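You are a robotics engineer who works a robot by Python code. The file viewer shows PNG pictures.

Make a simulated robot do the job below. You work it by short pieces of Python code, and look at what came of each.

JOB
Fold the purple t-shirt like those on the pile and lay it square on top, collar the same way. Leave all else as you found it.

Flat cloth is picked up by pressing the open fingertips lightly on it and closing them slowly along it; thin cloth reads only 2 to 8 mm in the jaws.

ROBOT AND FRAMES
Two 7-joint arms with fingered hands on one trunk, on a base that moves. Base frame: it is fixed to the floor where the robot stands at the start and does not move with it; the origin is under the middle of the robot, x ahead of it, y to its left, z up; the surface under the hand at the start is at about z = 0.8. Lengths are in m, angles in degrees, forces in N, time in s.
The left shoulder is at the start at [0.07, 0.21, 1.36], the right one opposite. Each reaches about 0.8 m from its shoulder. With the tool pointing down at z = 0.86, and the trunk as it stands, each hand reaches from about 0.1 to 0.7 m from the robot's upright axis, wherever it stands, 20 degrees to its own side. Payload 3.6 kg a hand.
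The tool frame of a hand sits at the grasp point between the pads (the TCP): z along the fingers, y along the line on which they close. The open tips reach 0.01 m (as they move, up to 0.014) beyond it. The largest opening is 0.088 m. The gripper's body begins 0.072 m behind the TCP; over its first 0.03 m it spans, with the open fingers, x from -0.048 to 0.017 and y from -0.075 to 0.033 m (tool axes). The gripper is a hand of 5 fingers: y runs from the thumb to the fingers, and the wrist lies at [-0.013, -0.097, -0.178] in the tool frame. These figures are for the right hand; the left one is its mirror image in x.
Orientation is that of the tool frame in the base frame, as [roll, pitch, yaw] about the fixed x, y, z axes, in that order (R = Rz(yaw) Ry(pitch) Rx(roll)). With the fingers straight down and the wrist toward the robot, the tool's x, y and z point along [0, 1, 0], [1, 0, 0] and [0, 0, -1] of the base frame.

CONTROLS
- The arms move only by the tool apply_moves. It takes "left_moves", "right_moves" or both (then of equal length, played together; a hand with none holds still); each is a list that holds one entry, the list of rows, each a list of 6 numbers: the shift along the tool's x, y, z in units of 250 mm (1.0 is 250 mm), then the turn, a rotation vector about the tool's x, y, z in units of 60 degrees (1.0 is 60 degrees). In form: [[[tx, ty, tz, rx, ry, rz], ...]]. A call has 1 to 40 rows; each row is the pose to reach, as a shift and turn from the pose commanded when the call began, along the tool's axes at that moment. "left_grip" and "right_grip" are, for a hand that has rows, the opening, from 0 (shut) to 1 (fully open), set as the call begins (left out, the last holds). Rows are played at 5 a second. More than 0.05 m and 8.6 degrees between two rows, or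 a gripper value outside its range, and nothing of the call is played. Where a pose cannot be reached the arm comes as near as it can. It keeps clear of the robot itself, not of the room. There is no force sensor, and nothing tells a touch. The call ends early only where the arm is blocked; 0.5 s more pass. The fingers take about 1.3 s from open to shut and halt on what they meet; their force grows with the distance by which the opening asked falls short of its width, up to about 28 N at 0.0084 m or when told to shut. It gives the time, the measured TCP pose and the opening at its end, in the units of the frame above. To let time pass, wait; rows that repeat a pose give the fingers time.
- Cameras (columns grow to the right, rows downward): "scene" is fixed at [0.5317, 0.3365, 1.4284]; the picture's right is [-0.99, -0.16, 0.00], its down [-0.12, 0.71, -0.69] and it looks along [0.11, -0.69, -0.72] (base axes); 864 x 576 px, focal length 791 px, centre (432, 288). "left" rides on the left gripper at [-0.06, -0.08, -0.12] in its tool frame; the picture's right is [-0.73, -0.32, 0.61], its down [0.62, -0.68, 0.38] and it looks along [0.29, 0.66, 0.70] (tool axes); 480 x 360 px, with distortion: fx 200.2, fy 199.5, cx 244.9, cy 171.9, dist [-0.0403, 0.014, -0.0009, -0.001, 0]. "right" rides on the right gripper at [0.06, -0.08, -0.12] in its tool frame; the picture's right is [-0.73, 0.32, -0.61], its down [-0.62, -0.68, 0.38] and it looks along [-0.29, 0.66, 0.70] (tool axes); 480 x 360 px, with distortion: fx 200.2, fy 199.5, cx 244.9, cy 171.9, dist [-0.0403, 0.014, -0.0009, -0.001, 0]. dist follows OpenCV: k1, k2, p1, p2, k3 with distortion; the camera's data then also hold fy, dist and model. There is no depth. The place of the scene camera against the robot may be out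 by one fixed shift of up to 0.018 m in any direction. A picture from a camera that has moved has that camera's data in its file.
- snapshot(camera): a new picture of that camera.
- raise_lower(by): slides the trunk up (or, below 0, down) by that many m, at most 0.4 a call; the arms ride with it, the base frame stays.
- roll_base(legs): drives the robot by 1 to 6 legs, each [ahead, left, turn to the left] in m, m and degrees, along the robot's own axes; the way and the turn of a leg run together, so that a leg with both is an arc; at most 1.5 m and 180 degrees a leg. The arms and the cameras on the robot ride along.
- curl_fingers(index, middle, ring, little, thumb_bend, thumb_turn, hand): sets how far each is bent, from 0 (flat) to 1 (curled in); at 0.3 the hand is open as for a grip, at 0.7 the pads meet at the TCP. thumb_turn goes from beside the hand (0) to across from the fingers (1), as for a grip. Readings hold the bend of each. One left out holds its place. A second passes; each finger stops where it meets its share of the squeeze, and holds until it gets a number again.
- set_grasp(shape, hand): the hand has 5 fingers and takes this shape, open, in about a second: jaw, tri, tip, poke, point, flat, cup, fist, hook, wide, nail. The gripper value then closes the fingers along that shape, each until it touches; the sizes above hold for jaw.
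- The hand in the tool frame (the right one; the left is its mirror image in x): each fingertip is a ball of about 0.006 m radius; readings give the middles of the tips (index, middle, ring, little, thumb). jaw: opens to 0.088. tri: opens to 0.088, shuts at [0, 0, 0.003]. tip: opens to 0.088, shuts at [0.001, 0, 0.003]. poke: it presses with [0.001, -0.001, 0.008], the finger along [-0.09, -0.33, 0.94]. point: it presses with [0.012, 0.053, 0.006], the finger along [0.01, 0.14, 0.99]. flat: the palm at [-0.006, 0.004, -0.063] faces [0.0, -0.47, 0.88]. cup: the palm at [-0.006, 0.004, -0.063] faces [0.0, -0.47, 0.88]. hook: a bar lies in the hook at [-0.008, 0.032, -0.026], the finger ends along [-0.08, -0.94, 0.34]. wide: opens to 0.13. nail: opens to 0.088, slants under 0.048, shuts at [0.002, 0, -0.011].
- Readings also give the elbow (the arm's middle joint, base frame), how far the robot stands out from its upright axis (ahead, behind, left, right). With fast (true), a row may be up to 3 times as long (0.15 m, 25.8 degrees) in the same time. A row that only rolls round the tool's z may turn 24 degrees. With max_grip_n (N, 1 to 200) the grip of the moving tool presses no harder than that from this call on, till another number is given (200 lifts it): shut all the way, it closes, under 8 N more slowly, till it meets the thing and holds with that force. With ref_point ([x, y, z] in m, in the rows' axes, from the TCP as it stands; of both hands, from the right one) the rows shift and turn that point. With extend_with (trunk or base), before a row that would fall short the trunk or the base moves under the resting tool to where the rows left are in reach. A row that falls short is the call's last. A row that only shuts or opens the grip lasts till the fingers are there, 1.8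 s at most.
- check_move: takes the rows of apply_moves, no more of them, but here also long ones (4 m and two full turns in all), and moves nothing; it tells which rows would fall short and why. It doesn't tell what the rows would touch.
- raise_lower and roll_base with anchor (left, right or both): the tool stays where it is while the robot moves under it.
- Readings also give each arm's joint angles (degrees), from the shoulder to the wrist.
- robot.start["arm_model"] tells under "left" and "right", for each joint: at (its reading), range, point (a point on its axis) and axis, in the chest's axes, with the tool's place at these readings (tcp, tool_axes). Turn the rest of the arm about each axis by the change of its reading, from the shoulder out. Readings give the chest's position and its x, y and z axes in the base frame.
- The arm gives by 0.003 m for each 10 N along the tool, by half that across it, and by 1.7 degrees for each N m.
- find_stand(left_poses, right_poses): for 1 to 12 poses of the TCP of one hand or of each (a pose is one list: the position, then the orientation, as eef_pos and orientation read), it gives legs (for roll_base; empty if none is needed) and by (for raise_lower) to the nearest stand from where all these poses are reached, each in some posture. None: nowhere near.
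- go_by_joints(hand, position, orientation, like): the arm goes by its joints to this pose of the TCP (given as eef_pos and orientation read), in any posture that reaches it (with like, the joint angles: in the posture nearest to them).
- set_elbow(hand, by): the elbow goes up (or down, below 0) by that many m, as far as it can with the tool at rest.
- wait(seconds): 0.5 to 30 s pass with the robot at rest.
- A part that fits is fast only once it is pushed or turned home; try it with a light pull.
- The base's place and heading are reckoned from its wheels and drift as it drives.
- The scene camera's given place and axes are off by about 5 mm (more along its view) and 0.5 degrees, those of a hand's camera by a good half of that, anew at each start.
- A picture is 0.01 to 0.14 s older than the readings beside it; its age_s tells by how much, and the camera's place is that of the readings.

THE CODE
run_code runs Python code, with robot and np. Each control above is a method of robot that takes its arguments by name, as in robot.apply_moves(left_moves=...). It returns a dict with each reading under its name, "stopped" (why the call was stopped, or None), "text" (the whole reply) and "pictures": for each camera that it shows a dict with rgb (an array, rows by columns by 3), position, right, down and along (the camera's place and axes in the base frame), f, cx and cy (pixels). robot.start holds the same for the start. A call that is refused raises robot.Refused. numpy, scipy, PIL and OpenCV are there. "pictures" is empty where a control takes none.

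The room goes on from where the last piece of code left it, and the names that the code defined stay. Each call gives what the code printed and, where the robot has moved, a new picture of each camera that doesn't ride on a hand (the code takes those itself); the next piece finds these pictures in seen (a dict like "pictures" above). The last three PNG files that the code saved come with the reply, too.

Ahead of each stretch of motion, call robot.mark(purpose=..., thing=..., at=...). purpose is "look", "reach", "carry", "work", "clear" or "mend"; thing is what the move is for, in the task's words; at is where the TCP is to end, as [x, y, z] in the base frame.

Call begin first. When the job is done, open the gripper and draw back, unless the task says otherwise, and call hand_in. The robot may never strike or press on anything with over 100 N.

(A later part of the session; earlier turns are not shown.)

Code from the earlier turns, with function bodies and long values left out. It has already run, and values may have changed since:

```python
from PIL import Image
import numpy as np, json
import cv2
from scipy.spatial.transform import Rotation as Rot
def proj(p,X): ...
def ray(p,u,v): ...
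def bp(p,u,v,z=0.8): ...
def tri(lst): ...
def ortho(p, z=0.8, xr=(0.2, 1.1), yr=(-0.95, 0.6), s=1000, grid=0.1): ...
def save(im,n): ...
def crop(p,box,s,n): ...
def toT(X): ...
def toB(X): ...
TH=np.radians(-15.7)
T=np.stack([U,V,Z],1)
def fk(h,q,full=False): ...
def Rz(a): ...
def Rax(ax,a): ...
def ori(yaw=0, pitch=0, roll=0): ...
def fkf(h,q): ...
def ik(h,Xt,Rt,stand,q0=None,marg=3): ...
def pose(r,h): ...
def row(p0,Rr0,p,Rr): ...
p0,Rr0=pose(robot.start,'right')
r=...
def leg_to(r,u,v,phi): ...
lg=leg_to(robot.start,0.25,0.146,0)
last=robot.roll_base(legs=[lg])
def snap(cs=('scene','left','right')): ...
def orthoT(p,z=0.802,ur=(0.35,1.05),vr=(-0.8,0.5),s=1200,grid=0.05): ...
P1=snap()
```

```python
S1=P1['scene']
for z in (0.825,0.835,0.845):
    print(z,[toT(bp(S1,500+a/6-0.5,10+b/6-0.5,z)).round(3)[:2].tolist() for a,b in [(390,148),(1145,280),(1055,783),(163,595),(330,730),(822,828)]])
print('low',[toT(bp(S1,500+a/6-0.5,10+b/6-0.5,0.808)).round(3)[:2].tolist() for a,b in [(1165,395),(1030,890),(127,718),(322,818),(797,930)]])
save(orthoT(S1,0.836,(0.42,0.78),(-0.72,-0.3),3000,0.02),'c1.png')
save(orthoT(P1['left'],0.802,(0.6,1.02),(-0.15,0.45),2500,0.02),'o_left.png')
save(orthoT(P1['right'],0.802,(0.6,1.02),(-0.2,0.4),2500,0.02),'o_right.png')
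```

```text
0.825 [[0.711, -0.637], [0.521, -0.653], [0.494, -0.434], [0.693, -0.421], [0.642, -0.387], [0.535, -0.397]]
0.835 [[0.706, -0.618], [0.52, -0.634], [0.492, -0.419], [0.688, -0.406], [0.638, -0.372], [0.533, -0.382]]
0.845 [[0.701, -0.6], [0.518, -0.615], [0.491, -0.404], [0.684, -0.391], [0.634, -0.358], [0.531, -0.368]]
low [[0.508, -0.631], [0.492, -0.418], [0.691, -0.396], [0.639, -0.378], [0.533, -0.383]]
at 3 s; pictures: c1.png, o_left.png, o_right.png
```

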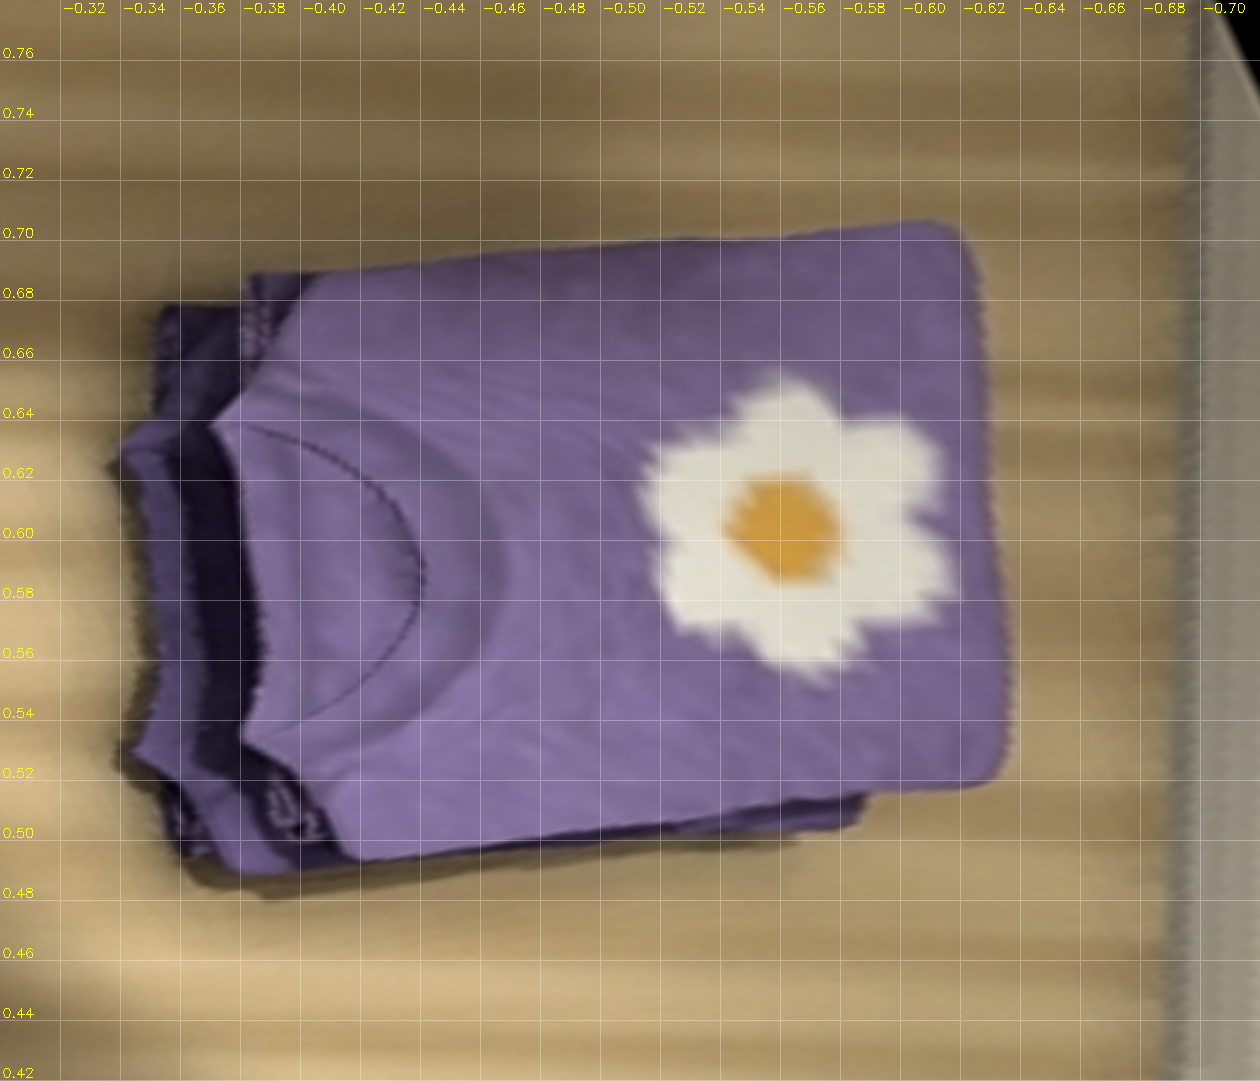

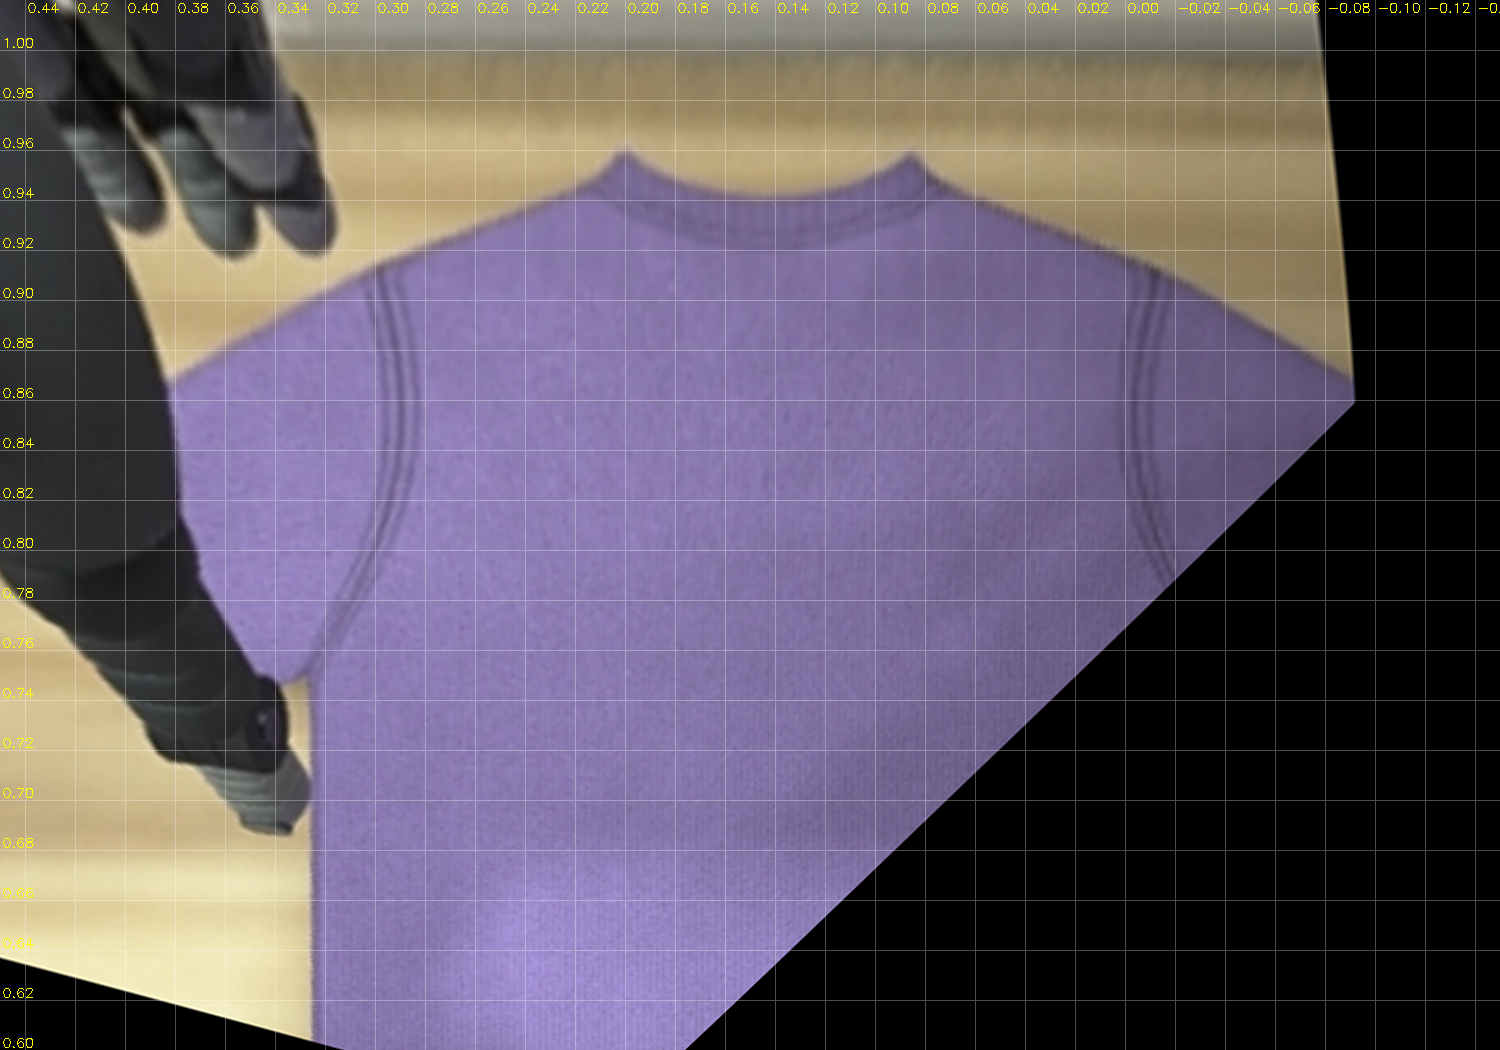

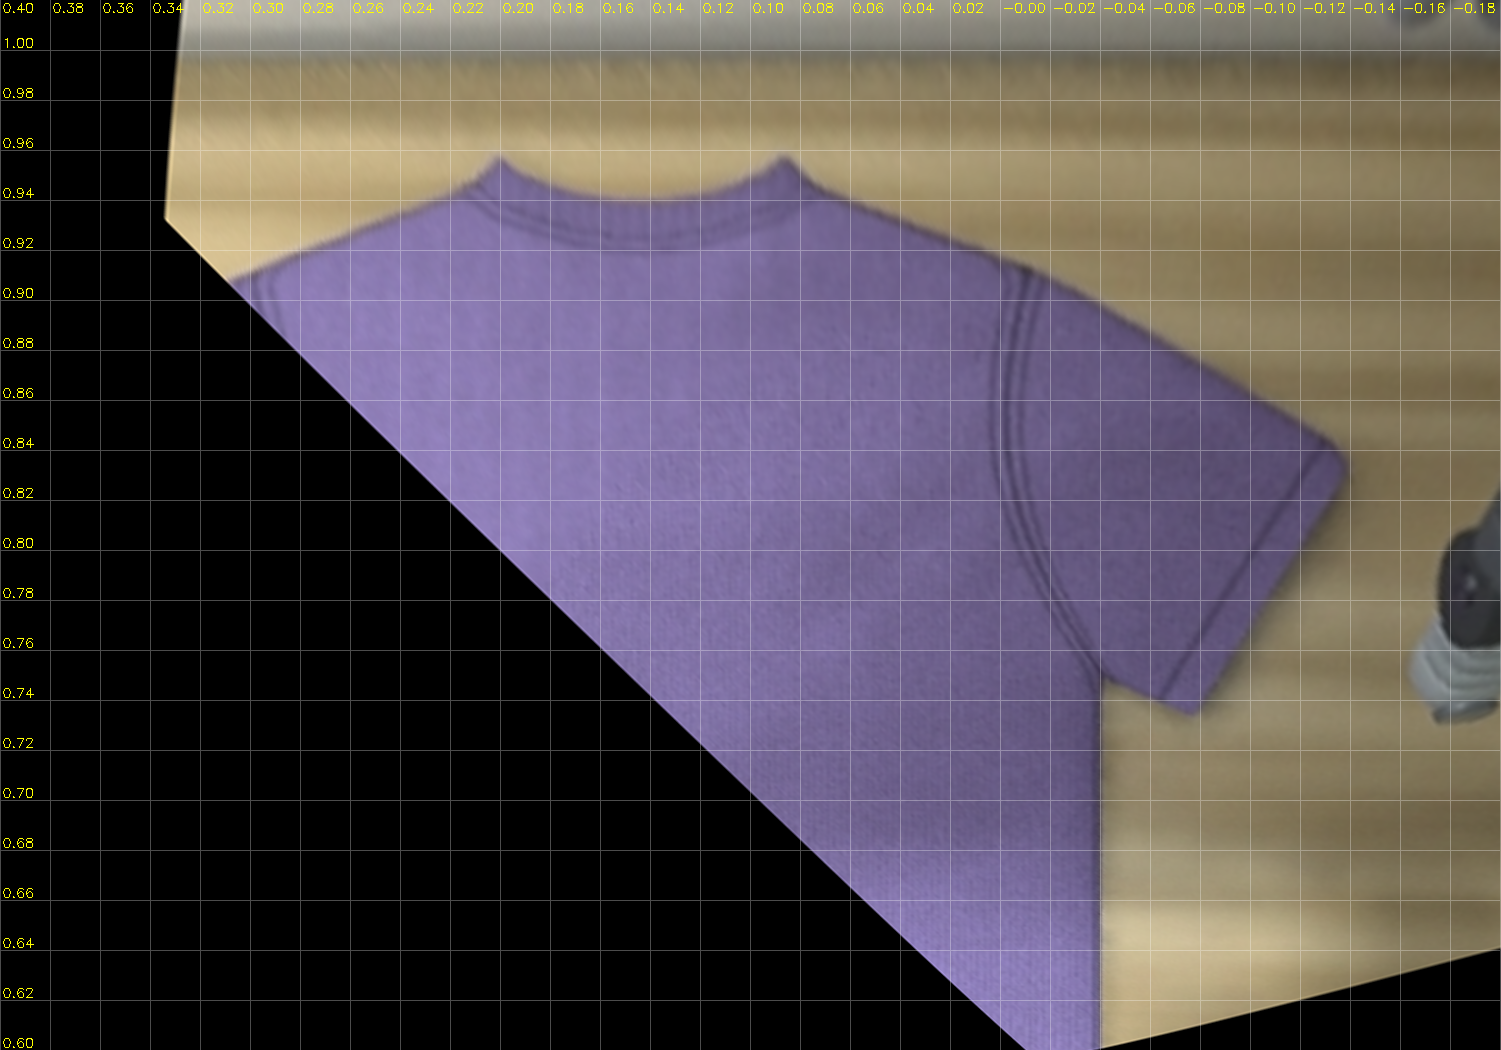

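```python
from scipy.spatial.transform import Slerp
from scipy.interpolate import PchipInterpolator
CMD={}
def poseT(r,h):
    p,Rr=pose(r,h);return toT(p),T.T@Rr
def sync(r):
    for h in ('left','right'): CMD[h]=poseT(r,h)
def mark(p,X,thing='purple t-shirt'): robot.mark(purpose=p,thing=thing,at=[float(x) for x in toB(X)])
def line(h,wps,n,ease=True):
    # smooth path from the commanded pose through waypoints [(t,X,R)], t in (0,1]
    ts=[0]+[w[0] for w in wps];Xs=np.array([CMD[h][0]]+[w[1] for w in wps]);Rs=Rot.from_matrix([CMD[h][1]]+[w[2] for w in wps])
    s=np.arange(1,n+1)/n
    if ease: s=0.5*s+0.5*(3*s*s-2*s**3)
    s=np.clip(s,0,1)
    Xi=PchipInterpolator(ts,Xs)(s);Ri=Slerp(ts,Rs)(s).as_matrix()
    return list(zip(Xi,Ri))
def mkargs(paths):
    kw={}
    for h,pp in paths.items():
        kw[h+'_moves']=[[[float(x) for x in row(*CMD[h],X,Rr)] for X,Rr in pp]]
    return kw
def steps(paths):
    for h,pp in paths.items():
        pp=[CMD[h]]+list(pp)
        print(h,'max step',max(np.linalg.norm(a[0]-b[0]) for a,b in zip(pp,pp[1:])).round(4),max(np.degrees(Rot.from_matrix(a[1].T@b[1]).magnitude()) for a,b in zip(pp,pp[1:])).round(1))
def chk(paths):
    steps(paths)
    r=robot.check_move(**mkargs(paths));t=r['text']
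    print('\n'.join(l for l in t.split('\n') if 'fingertips' not in l));return 'fall short' not in t
def show(r):
    print('t',r['time'],'stopped',r['stopped'],'chest z',r['chest position'][2])
    for h in ('left','right'):
        X,Rr=poseT(r,h);tips=np.array(r[h+'_fingertips'])@Rr.T+X
        print(h,X.round(4),'err',((X-CMD[h][0])*1000).round(1),np.degrees(Rot.from_matrix(Rr@CMD[h][1].T).as_rotvec()).round(1),'w',r[h+'_width'],'q',r[h+'_joint angles'],'elbow',toT(r[h+'_elbow']).round(2))
        print('   tips i,m,r,t',tips[[0,1,2,4]].round(4).tolist(),'bend',r[h+'_bend'])
def go(paths,**kw):
    global last
    last=robot.apply_moves(**mkargs(paths),**kw)
    for h,pp in paths.items(): CMD[h]=(np.array(pp[-1][0]),np.array(pp[-1][1]))
    if last['stopped'] or 'short' in last['text']: print(last['text'])
    show(last);return last
mark('reach',[0.825,-0.088,0.81])
last=robot.raise_lower(by=-0.09);sync(last);show(last)
oR=ori(58);oL=ori(-88)
paths={'right':line('right',[(1,[0.825,-0.088,0.835],oR)],15),
       'left':line('left',[(0.6,[0.55,0.08,0.875],ori(-60)),(1,[0.482,-0.018,0.835],oL)],15)}
ok=chk(paths)
if ok:
    go(paths,left_grip=0.045/0.088,right_grip=0.05/0.088)
    P2=snap()
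    for c in ('left','right'):
        im=Image.fromarray(P2[c]['rgb']);im.resize((1200,900),Image.LANCZOS).save(f'{c}.png')
```

```text
t 4.8 stopped None chest z 1.2705
left [0.7128 0.2612 0.8766] err [0. 0. 0.] [0. 0. 0.] w 0.0877 q [14.0, 26.8, -41.1, 114.7, 3.2, -80.1, 47.1] elbow [0.41 0.48 1.  ]
   tips i,m,r,t [[0.7619, 0.2557, 0.8742], [0.7629, 0.27, 0.8731], [0.7626, 0.2843, 0.8763], [0.6634, 0.2618, 0.8759]] bend [0.3, 0.3, 0.3, 0.3, 0.3, 0.97]
right [ 0.7499 -0.0763  0.9337] err [0. 0. 0.] [0. 0. 0.] w 0.0876 q [24.3, 49.3, -39.6, 116.6, 26.7, -73.2, 48.0] elbow [ 0.43 -0.28  1.08]
   tips i,m,r,t [[0.7982, -0.0716, 0.932], [0.8001, -0.0851, 0.9313], [0.7995, -0.0996, 0.9331], [0.7004, -0.0766, 0.9326]] bend [0.3, 0.3, 0.3, 0.3, 0.3, 0.97]
right max step 0.0104 4.8
left max step 0.0318 8.3
every row is in reach
t 9.0 stopped None chest z 1.2695
left [ 0.484  -0.0179  0.8333] err [ 2.   0.1 -1.7] [ 0.2 -0.1  0.3] w 0.0449 q [23.7, 7.1, -81.2, 103.7, 26.5, -62.7, -3.0] elbow [0.45 0.37 0.99]
   tips i,m,r,t [[0.4798, -0.0461, 0.8297], [0.4941, -0.0465, 0.8301], [0.5083, -0.0456, 0.8329], [0.4836, 0.0113, 0.8307]] bend [0.49, 0.49, 0.49, 0.5, 0.5, 1.0]
right [ 0.8239 -0.0887  0.8349] err [-1.1 -0.7 -0.1] [ 0.4 -0.1 -0.3] w 0.0504 q [40.5, 37.8, -49.2, 64.2, 84.6, -53.2, -54.8] elbow [ 0.51 -0.23  1.09]
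   tips i,m,r,t [[0.8365, -0.0593, 0.8307], [0.8476, -0.0665, 0.8324], [0.8609, -0.0745, 0.8343], [0.8067, -0.1163, 0.8318]] bend [0.47, 0.47, 0.47, 0.47, 0.47, 1.0]
at 9 s; pictures: scene, left.png, right.png
```

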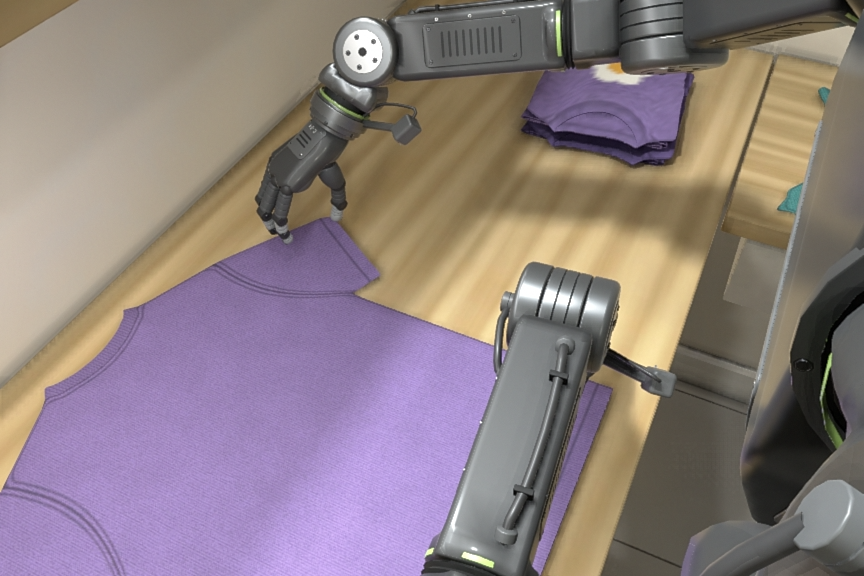

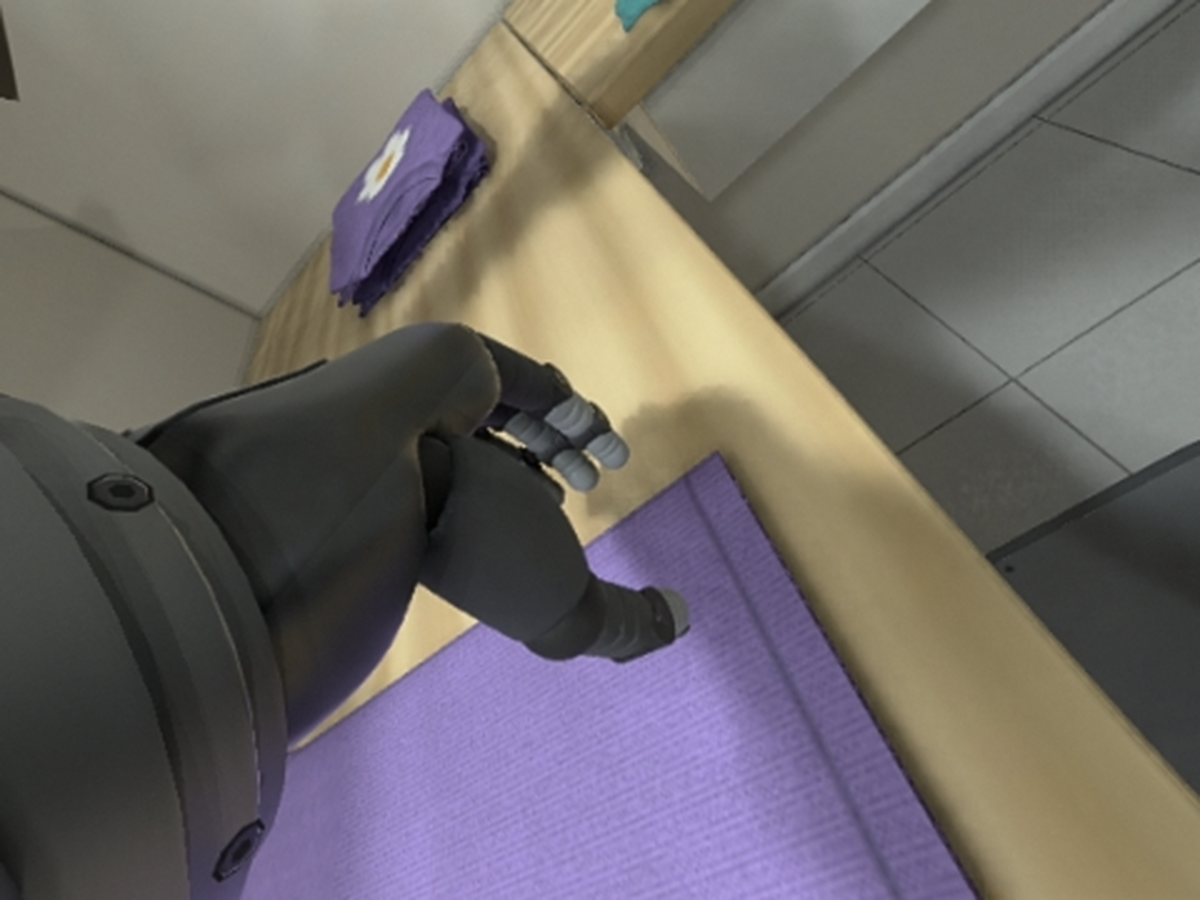

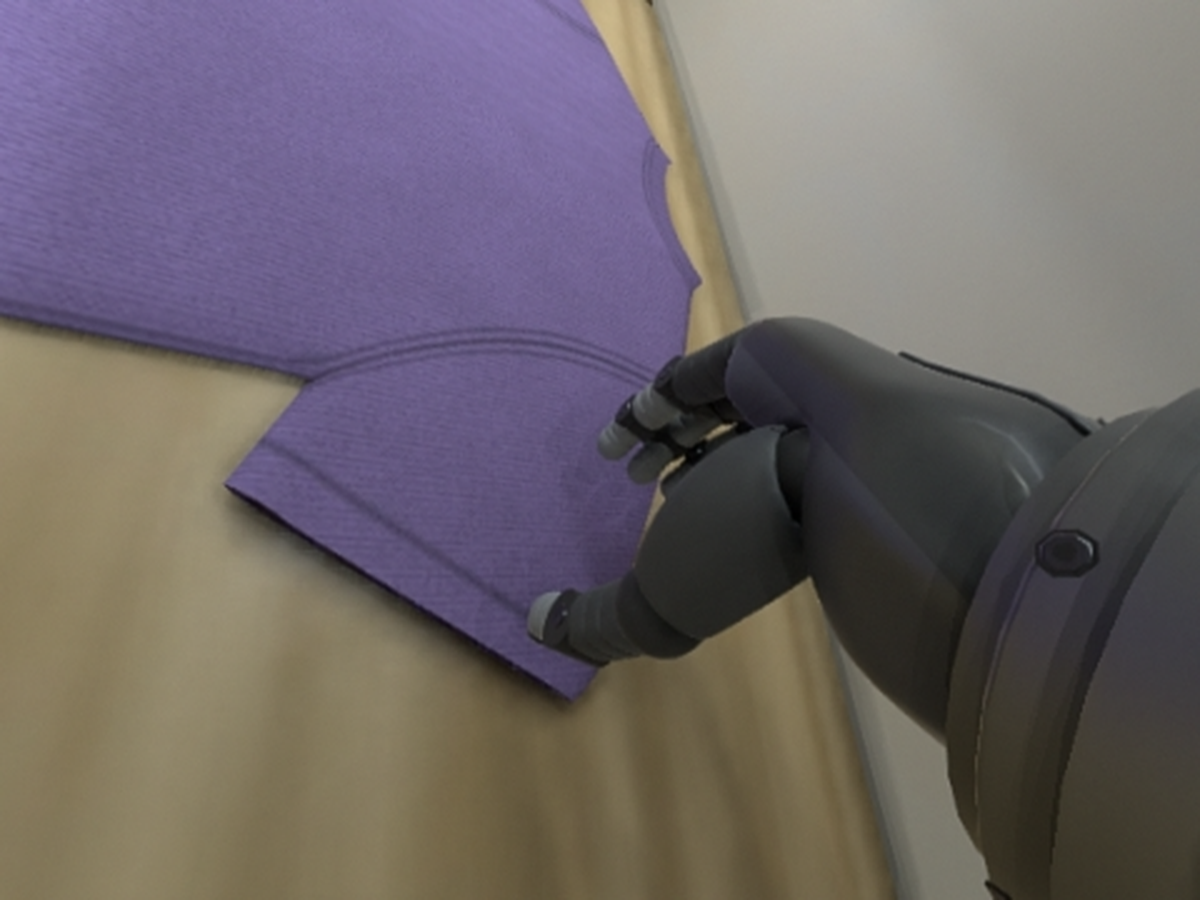

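```python
def px(a,b,s=2.5): return (a/s-0.5+0.5/s,b/s-0.5+0.5/s)
L2,R2=P2['left'],P2['right']
def fromortho(p,u,v,z=0.802): return tuple(proj(p,toB([u,v,z])))
R1=P1['right'];L1=P1['left']
for n,l in {'cufflow':[(R2,*px(225,485)),(R1,*fromortho(R1,0.7335,-0.0775))],'armpit':[(R2,*px(306,381)),(R1,*fromortho(R1,0.749,-0.041))],
            'collarR':[(R2,*px(702,283)),(R1,*fromortho(R1,0.958,0.0865)),(L1,*fromortho(L1,0.959,0.086))]}.items():
    X,e=tri(l);print(n,toT(X).round(4),e)
for z in (0.8,0.805): print('hem corner',toT(bp(L2,*px(717,450),z)).round(4),'cuff',toT(bp(R2,*px(225,485),z)).round(4),toT(bp(R2,*px(571,700),z)).round(4))
for n,l in {'pile near collar corner':[(L2,*px(462,120)),(S1,500+1055/6,10+783/6)],'pile near fold corner':[(L2,*px(427,90)),(S1,500+1145/6,10+280/6)],'far tip':[(L2,*px(355,287)),(S1,500+330/6,10+730/6)]}.items():
    X,e=tri(l);print(n,toT(X).round(4),e)
print('cupboard end',[toT(L2['position']+ray(L2,*px(18,98))*(1.25-L2['position'][2])/ray(L2,*px(18,98))[2]).round(3)])
save(orthoT(L2,0.804,(0.40,0.62),(-0.12,0.12),4000,0.02),'o_left.png')
save(orthoT(R2,0.804,(0.7,0.98),(-0.2,0.12),4000,0.02),'o_right.png')
crop(L2,(110,20,220,140),9,'c1.png')
```

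```text
cufflow [ 0.7325 -0.0768  0.8062] [np.float64(0.0002), np.float64(0.0002)]
armpit [ 0.7476 -0.0412  0.8024] [np.float64(0.0012), np.float64(0.0012)]
collarR [0.9573 0.0865 0.8022] [np.float64(0.0014), np.float64(0.0004), np.float64(0.001)]
hem corner [ 0.4547 -0.0432  0.8   ] cuff [ 0.7322 -0.0749  0.8   ] [ 0.8323 -0.1381  0.8   ]
hem corner [ 0.4536 -0.0399  0.805 ] cuff [ 0.7322 -0.0765  0.805 ] [ 0.829  -0.1377  0.805 ]
pile near collar corner [ 0.4874 -0.4     0.8479] [np.float64(0.0027), np.float64(0.0027)]
pile near fold corner [ 0.5179 -0.6172  0.8434] [np.float64(0.0005), np.float64(0.0005)]
far tip [ 0.6355 -0.3562  0.8436] [np.float64(0.0029), np.float64(0.0029)]
cupboard end [array([ 1.221, -1.415,  1.25 ])]
at 9 s; pictures: o_left.png, o_right.png, c1.png
```

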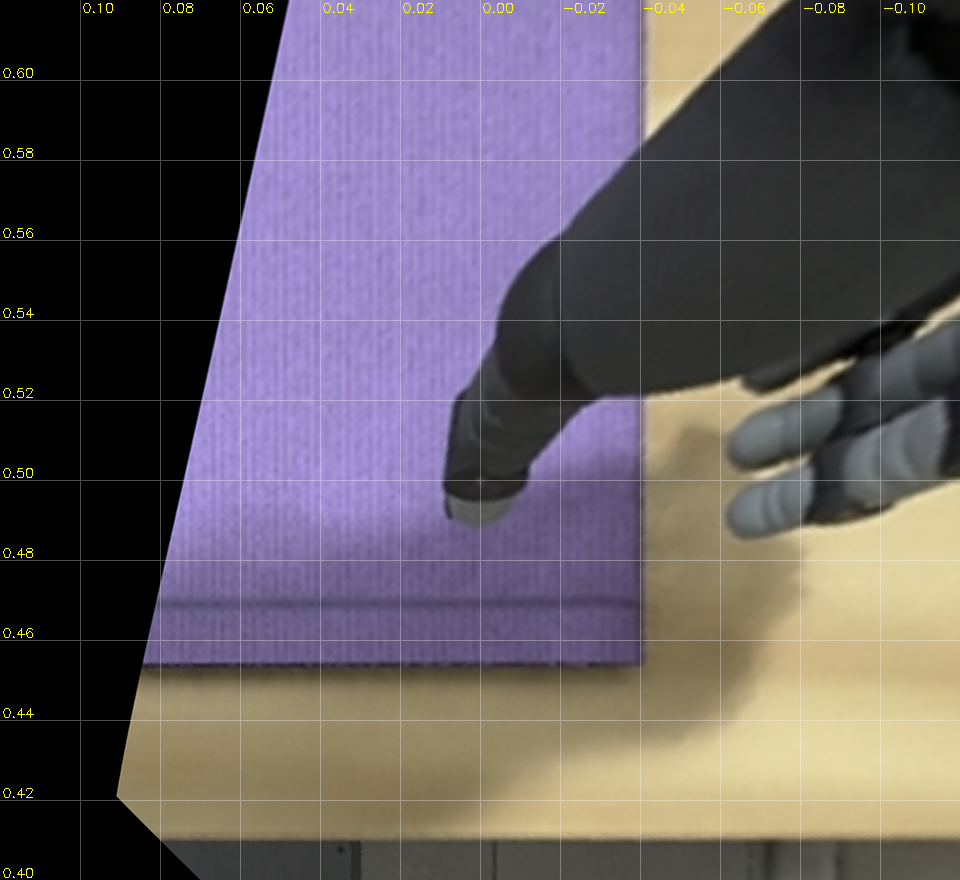

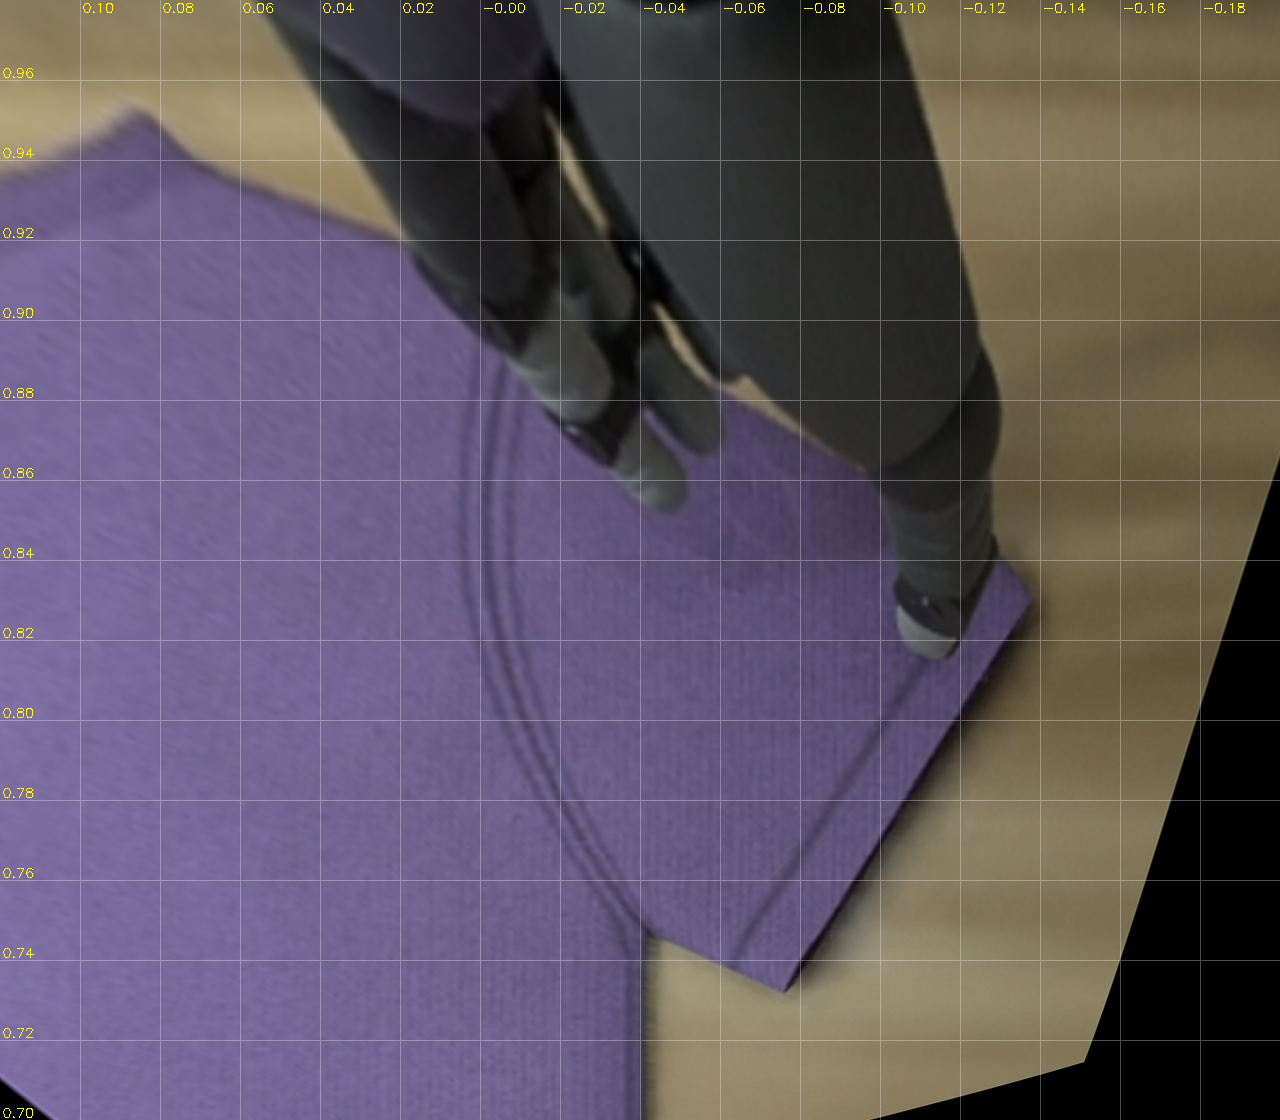

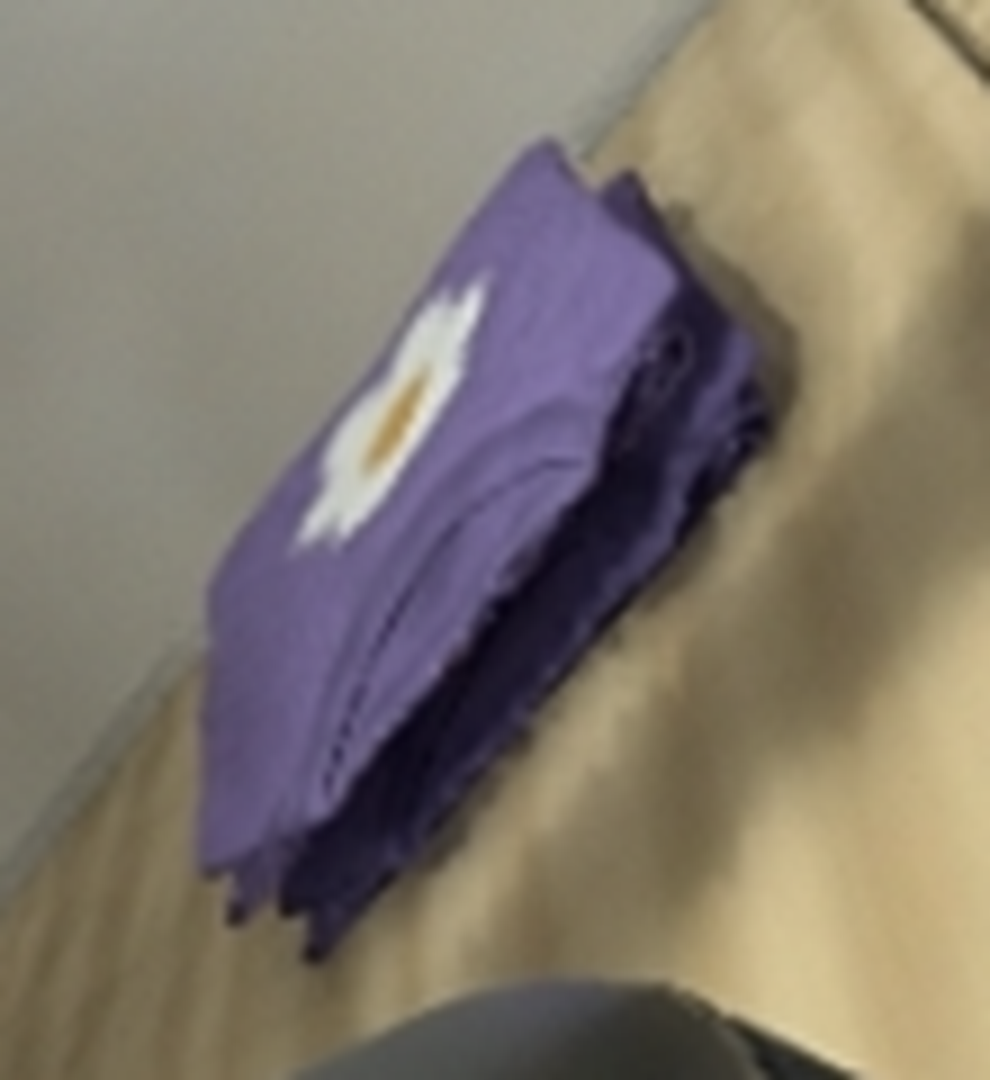

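```python
paths={'right':line('right',[(0.6,[0.820,-0.097,0.816],oR),(1,[0.820,-0.097,0.808],oR)],6),
       'left':line('left',[(0.6,[0.477,-0.017,0.817],oL),(1,[0.477,-0.017,0.809],oL)],6)}
go(paths)
def hands(n=''):
    Pn=snap()
    a=np.hstack([cv2.resize(Pn[c]['rgb'],(960,720),interpolation=cv2.INTER_CUBIC) for c in ('left','right')]);save(a,'hands.png');return Pn
P3=hands()
```

```text
t 10.7 stopped None chest z 1.2708
left [ 0.4776 -0.0162  0.8109] err [0.6 0.8 1.9] [ 0.2 -0.2  0.3] w 0.0447 q [22.2, 7.5, -82.2, 100.5, 25.4, -59.0, -4.0] elbow [0.44 0.37 0.99]
   tips i,m,r,t [[0.4734, -0.0443, 0.8073], [0.4877, -0.0448, 0.8077], [0.5019, -0.0439, 0.8106], [0.4774, 0.0129, 0.8092]] bend [0.49, 0.49, 0.49, 0.5, 0.5, 1.0]
right [ 0.8183 -0.0979  0.81  ] err [-1.7 -0.9  2. ] [ 0.4 -0.3 -0.2] w 0.0499 q [38.8, 36.2, -48.1, 59.6, 86.3, -51.8, -60.4] elbow [ 0.5  -0.23  1.08]
   tips i,m,r,t [[0.8308, -0.0685, 0.8059], [0.8428, -0.077, 0.8066], [0.8553, -0.0837, 0.8095], [0.8011, -0.1256, 0.8068]] bend [0.47, 0.48, 0.47, 0.47, 0.47, 0.99]
at 11 s; pictures: scene, hands.png
```

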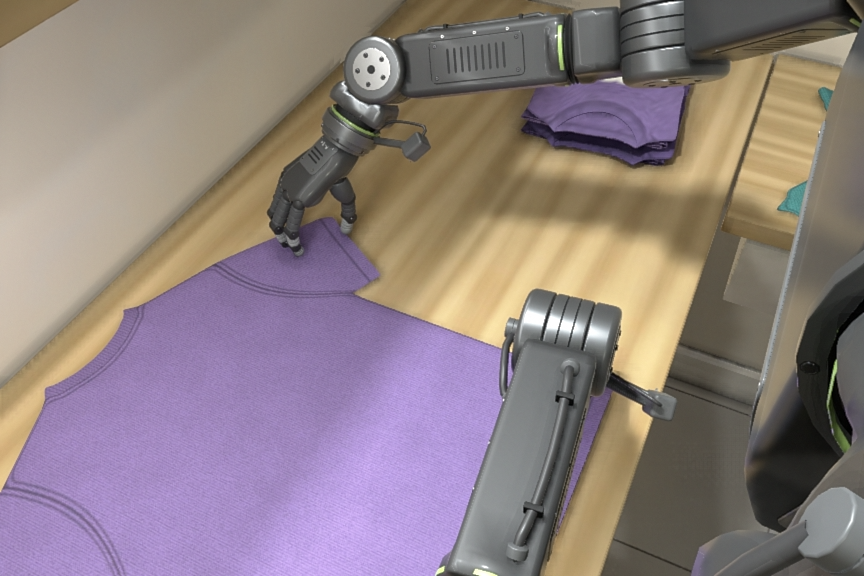

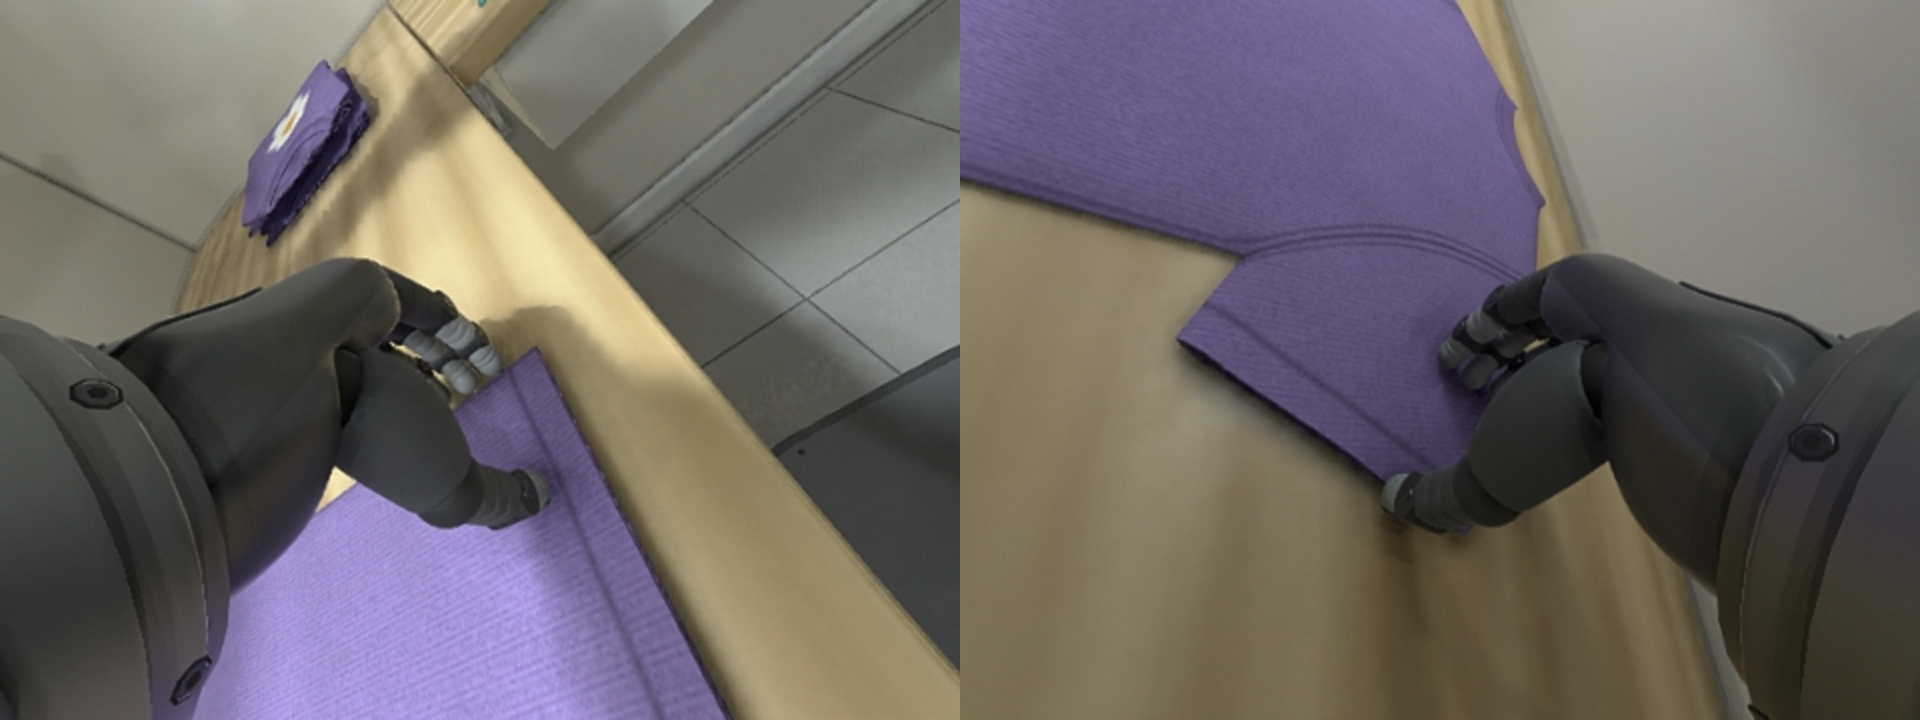

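```python
mark('work',[0.83,0.17,0.815])
dR=oR[:,1]*0.023;dL=-oL[:,1]*0.020
paths={'right':line('right',[(1,CMD['right'][0]+dR,oR)],6,False),'left':line('left',[(1,CMD['left'][0]+dL,oL)],6,False)}
go(paths,left_grip=0,right_grip=0,max_grip_n=7)
P4=hands()
```

```text
t 12.6 stopped None chest z 1.27
left [0.476  0.0019 0.8114] err [-0.3 -1.1  2.4] [ 0.2 -0.2  0.3] w 0.0 q [21.7, 11.0, -82.1, 104.1, 25.4, -59.0, -4.1] elbow [0.44 0.39 0.99]
   tips i,m,r,t [[0.4697, -0.0016, 0.8079], [0.4853, -0.002, 0.8078], [0.4992, 0.0001, 0.8101], [0.4778, 0.0128, 0.8082]] bend [0.69, 0.7, 0.71, 0.72, 0.69, 1.0]
right [ 0.8316 -0.0786  0.8111] err [-0.6 -1.1  3.1] [ 0.  -0.4  0.3] w 0.0037 q [40.9, 33.0, -49.1, 57.1, 84.4, -51.8, -59.3] elbow [ 0.51 -0.21  1.08]
   tips i,m,r,t [[0.8308, -0.0699, 0.8069], [0.8431, -0.077, 0.8075], [0.8542, -0.0871, 0.8108], [0.8256, -0.0882, 0.8086]] bend [0.67, 0.68, 0.7, 0.71, 0.67, 1.0]
at 13 s; pictures: scene, hands.png
```

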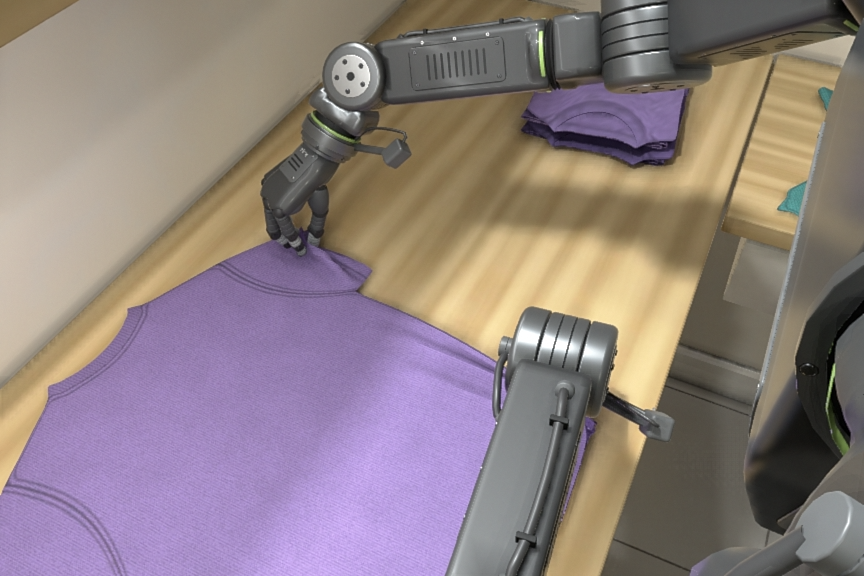

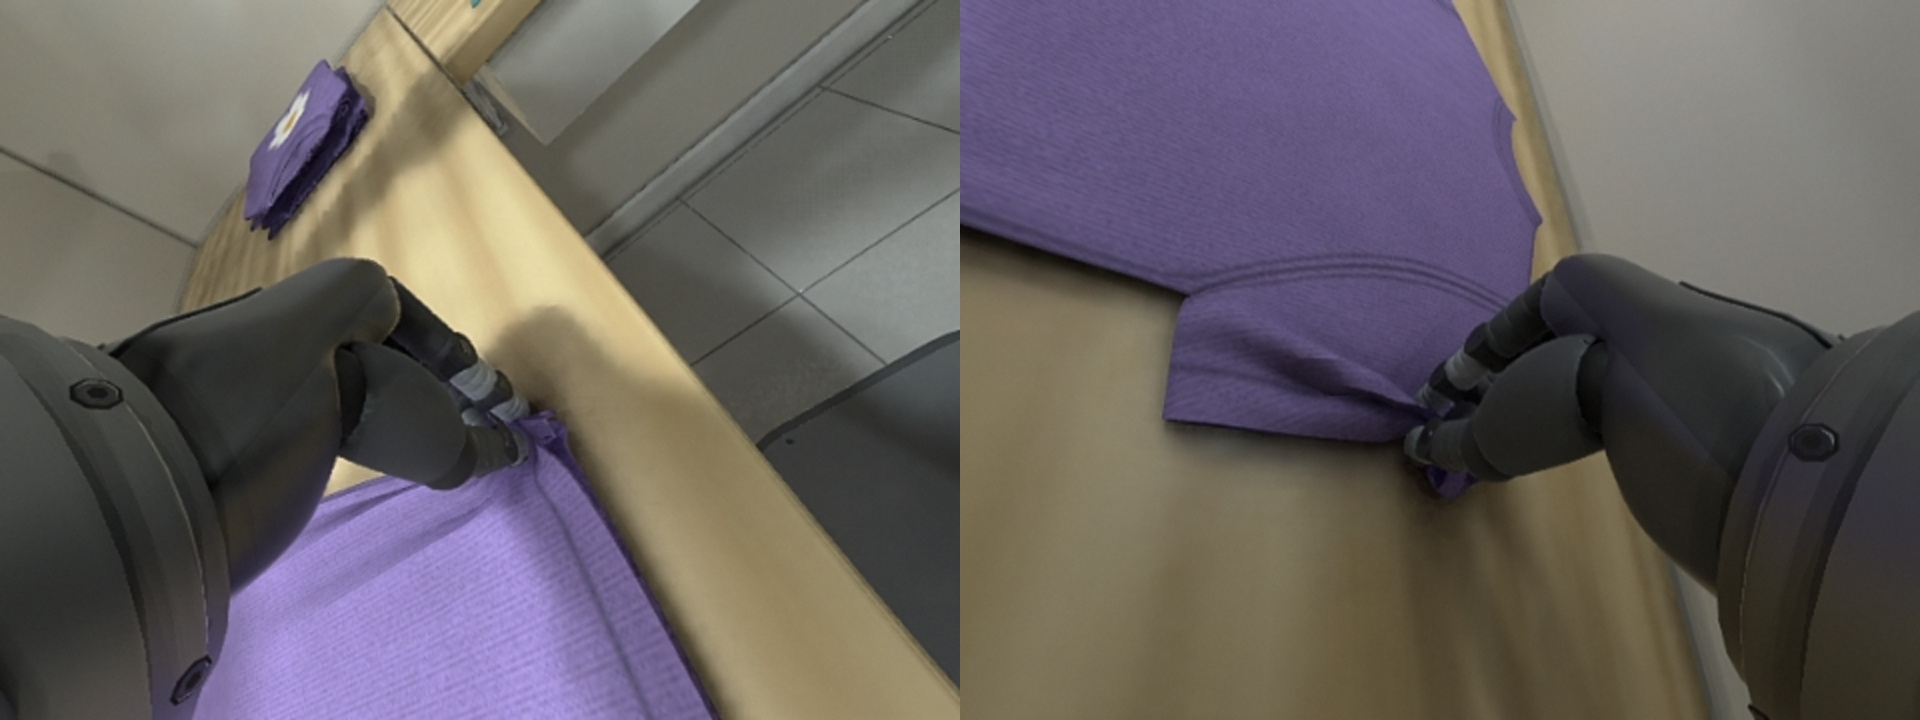

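```python
pr=line('right',[(0.35,[0.832,-0.05,0.855],ori(62)),(1,[0.832,0.046,0.905],ori(72,-5))],8)
pl=line('left',[(0.35,[0.476,0.012,0.828],ori(-88,3)),(1,[0.476,0.044,0.848],ori(-88,12))],8)
paths={'right':pr,'left':pl}
# check the second half too
sv=dict(CMD);CMD['right']=pr[-1];CMD['left']=pl[-1]
pr2=line('right',[(0.5,[0.832,0.108,0.868],ori(78,-8)),(1,[0.832,0.163,0.822],ori(84,-10))],8)
pl2=line('left',[(0.5,[0.476,0.066,0.838],ori(-88,22)),(1,[0.476,0.083,0.820],ori(-88,30))],8)
CMD.update(sv)
chk({'right':pr+pr2,'left':pl+pl2})
if chk(paths):
    go(paths);P5=hands()
```

```text
right max step 0.0248 2.7
left max step 0.0088 3.1
every row is in reach
right max step 0.0248 2.7
left max step 0.0088 2.1
every row is in reach
t 15.5 stopped None chest z 1.2695
left [0.4766 0.0456 0.849 ] err [0.6 1.6 1. ] [-0.1  0.2  0.3] w 0.0 q [20.3, 25.4, -79.3, 117.6, 30.4, -46.9, -7.5] elbow [0.43 0.47 1.  ]
   tips i,m,r,t [[0.4704, 0.0431, 0.846], [0.487, 0.0417, 0.8455], [0.4995, 0.0477, 0.8488], [0.4785, 0.0548, 0.8441]] bend [0.7, 0.7, 0.72, 0.72, 0.7, 1.0]
right [0.8316 0.0442 0.9048] err [-0.4 -1.8 -0.2] [0.2 0.3 0.1] w 0.0004 q [53.0, 26.5, -57.8, 69.2, 76.6, -65.3, -43.7] elbow [ 0.56 -0.18  1.11]
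   tips i,m,r,t [[0.8286, 0.0488, 0.9006], [0.8413, 0.0451, 0.9002], [0.8538, 0.0359, 0.9034], [0.827, 0.0342, 0.9022]] bend [0.67, 0.7, 0.72, 0.72, 0.7, 1.0]
at 17 s; pictures: scene, hands.png
```

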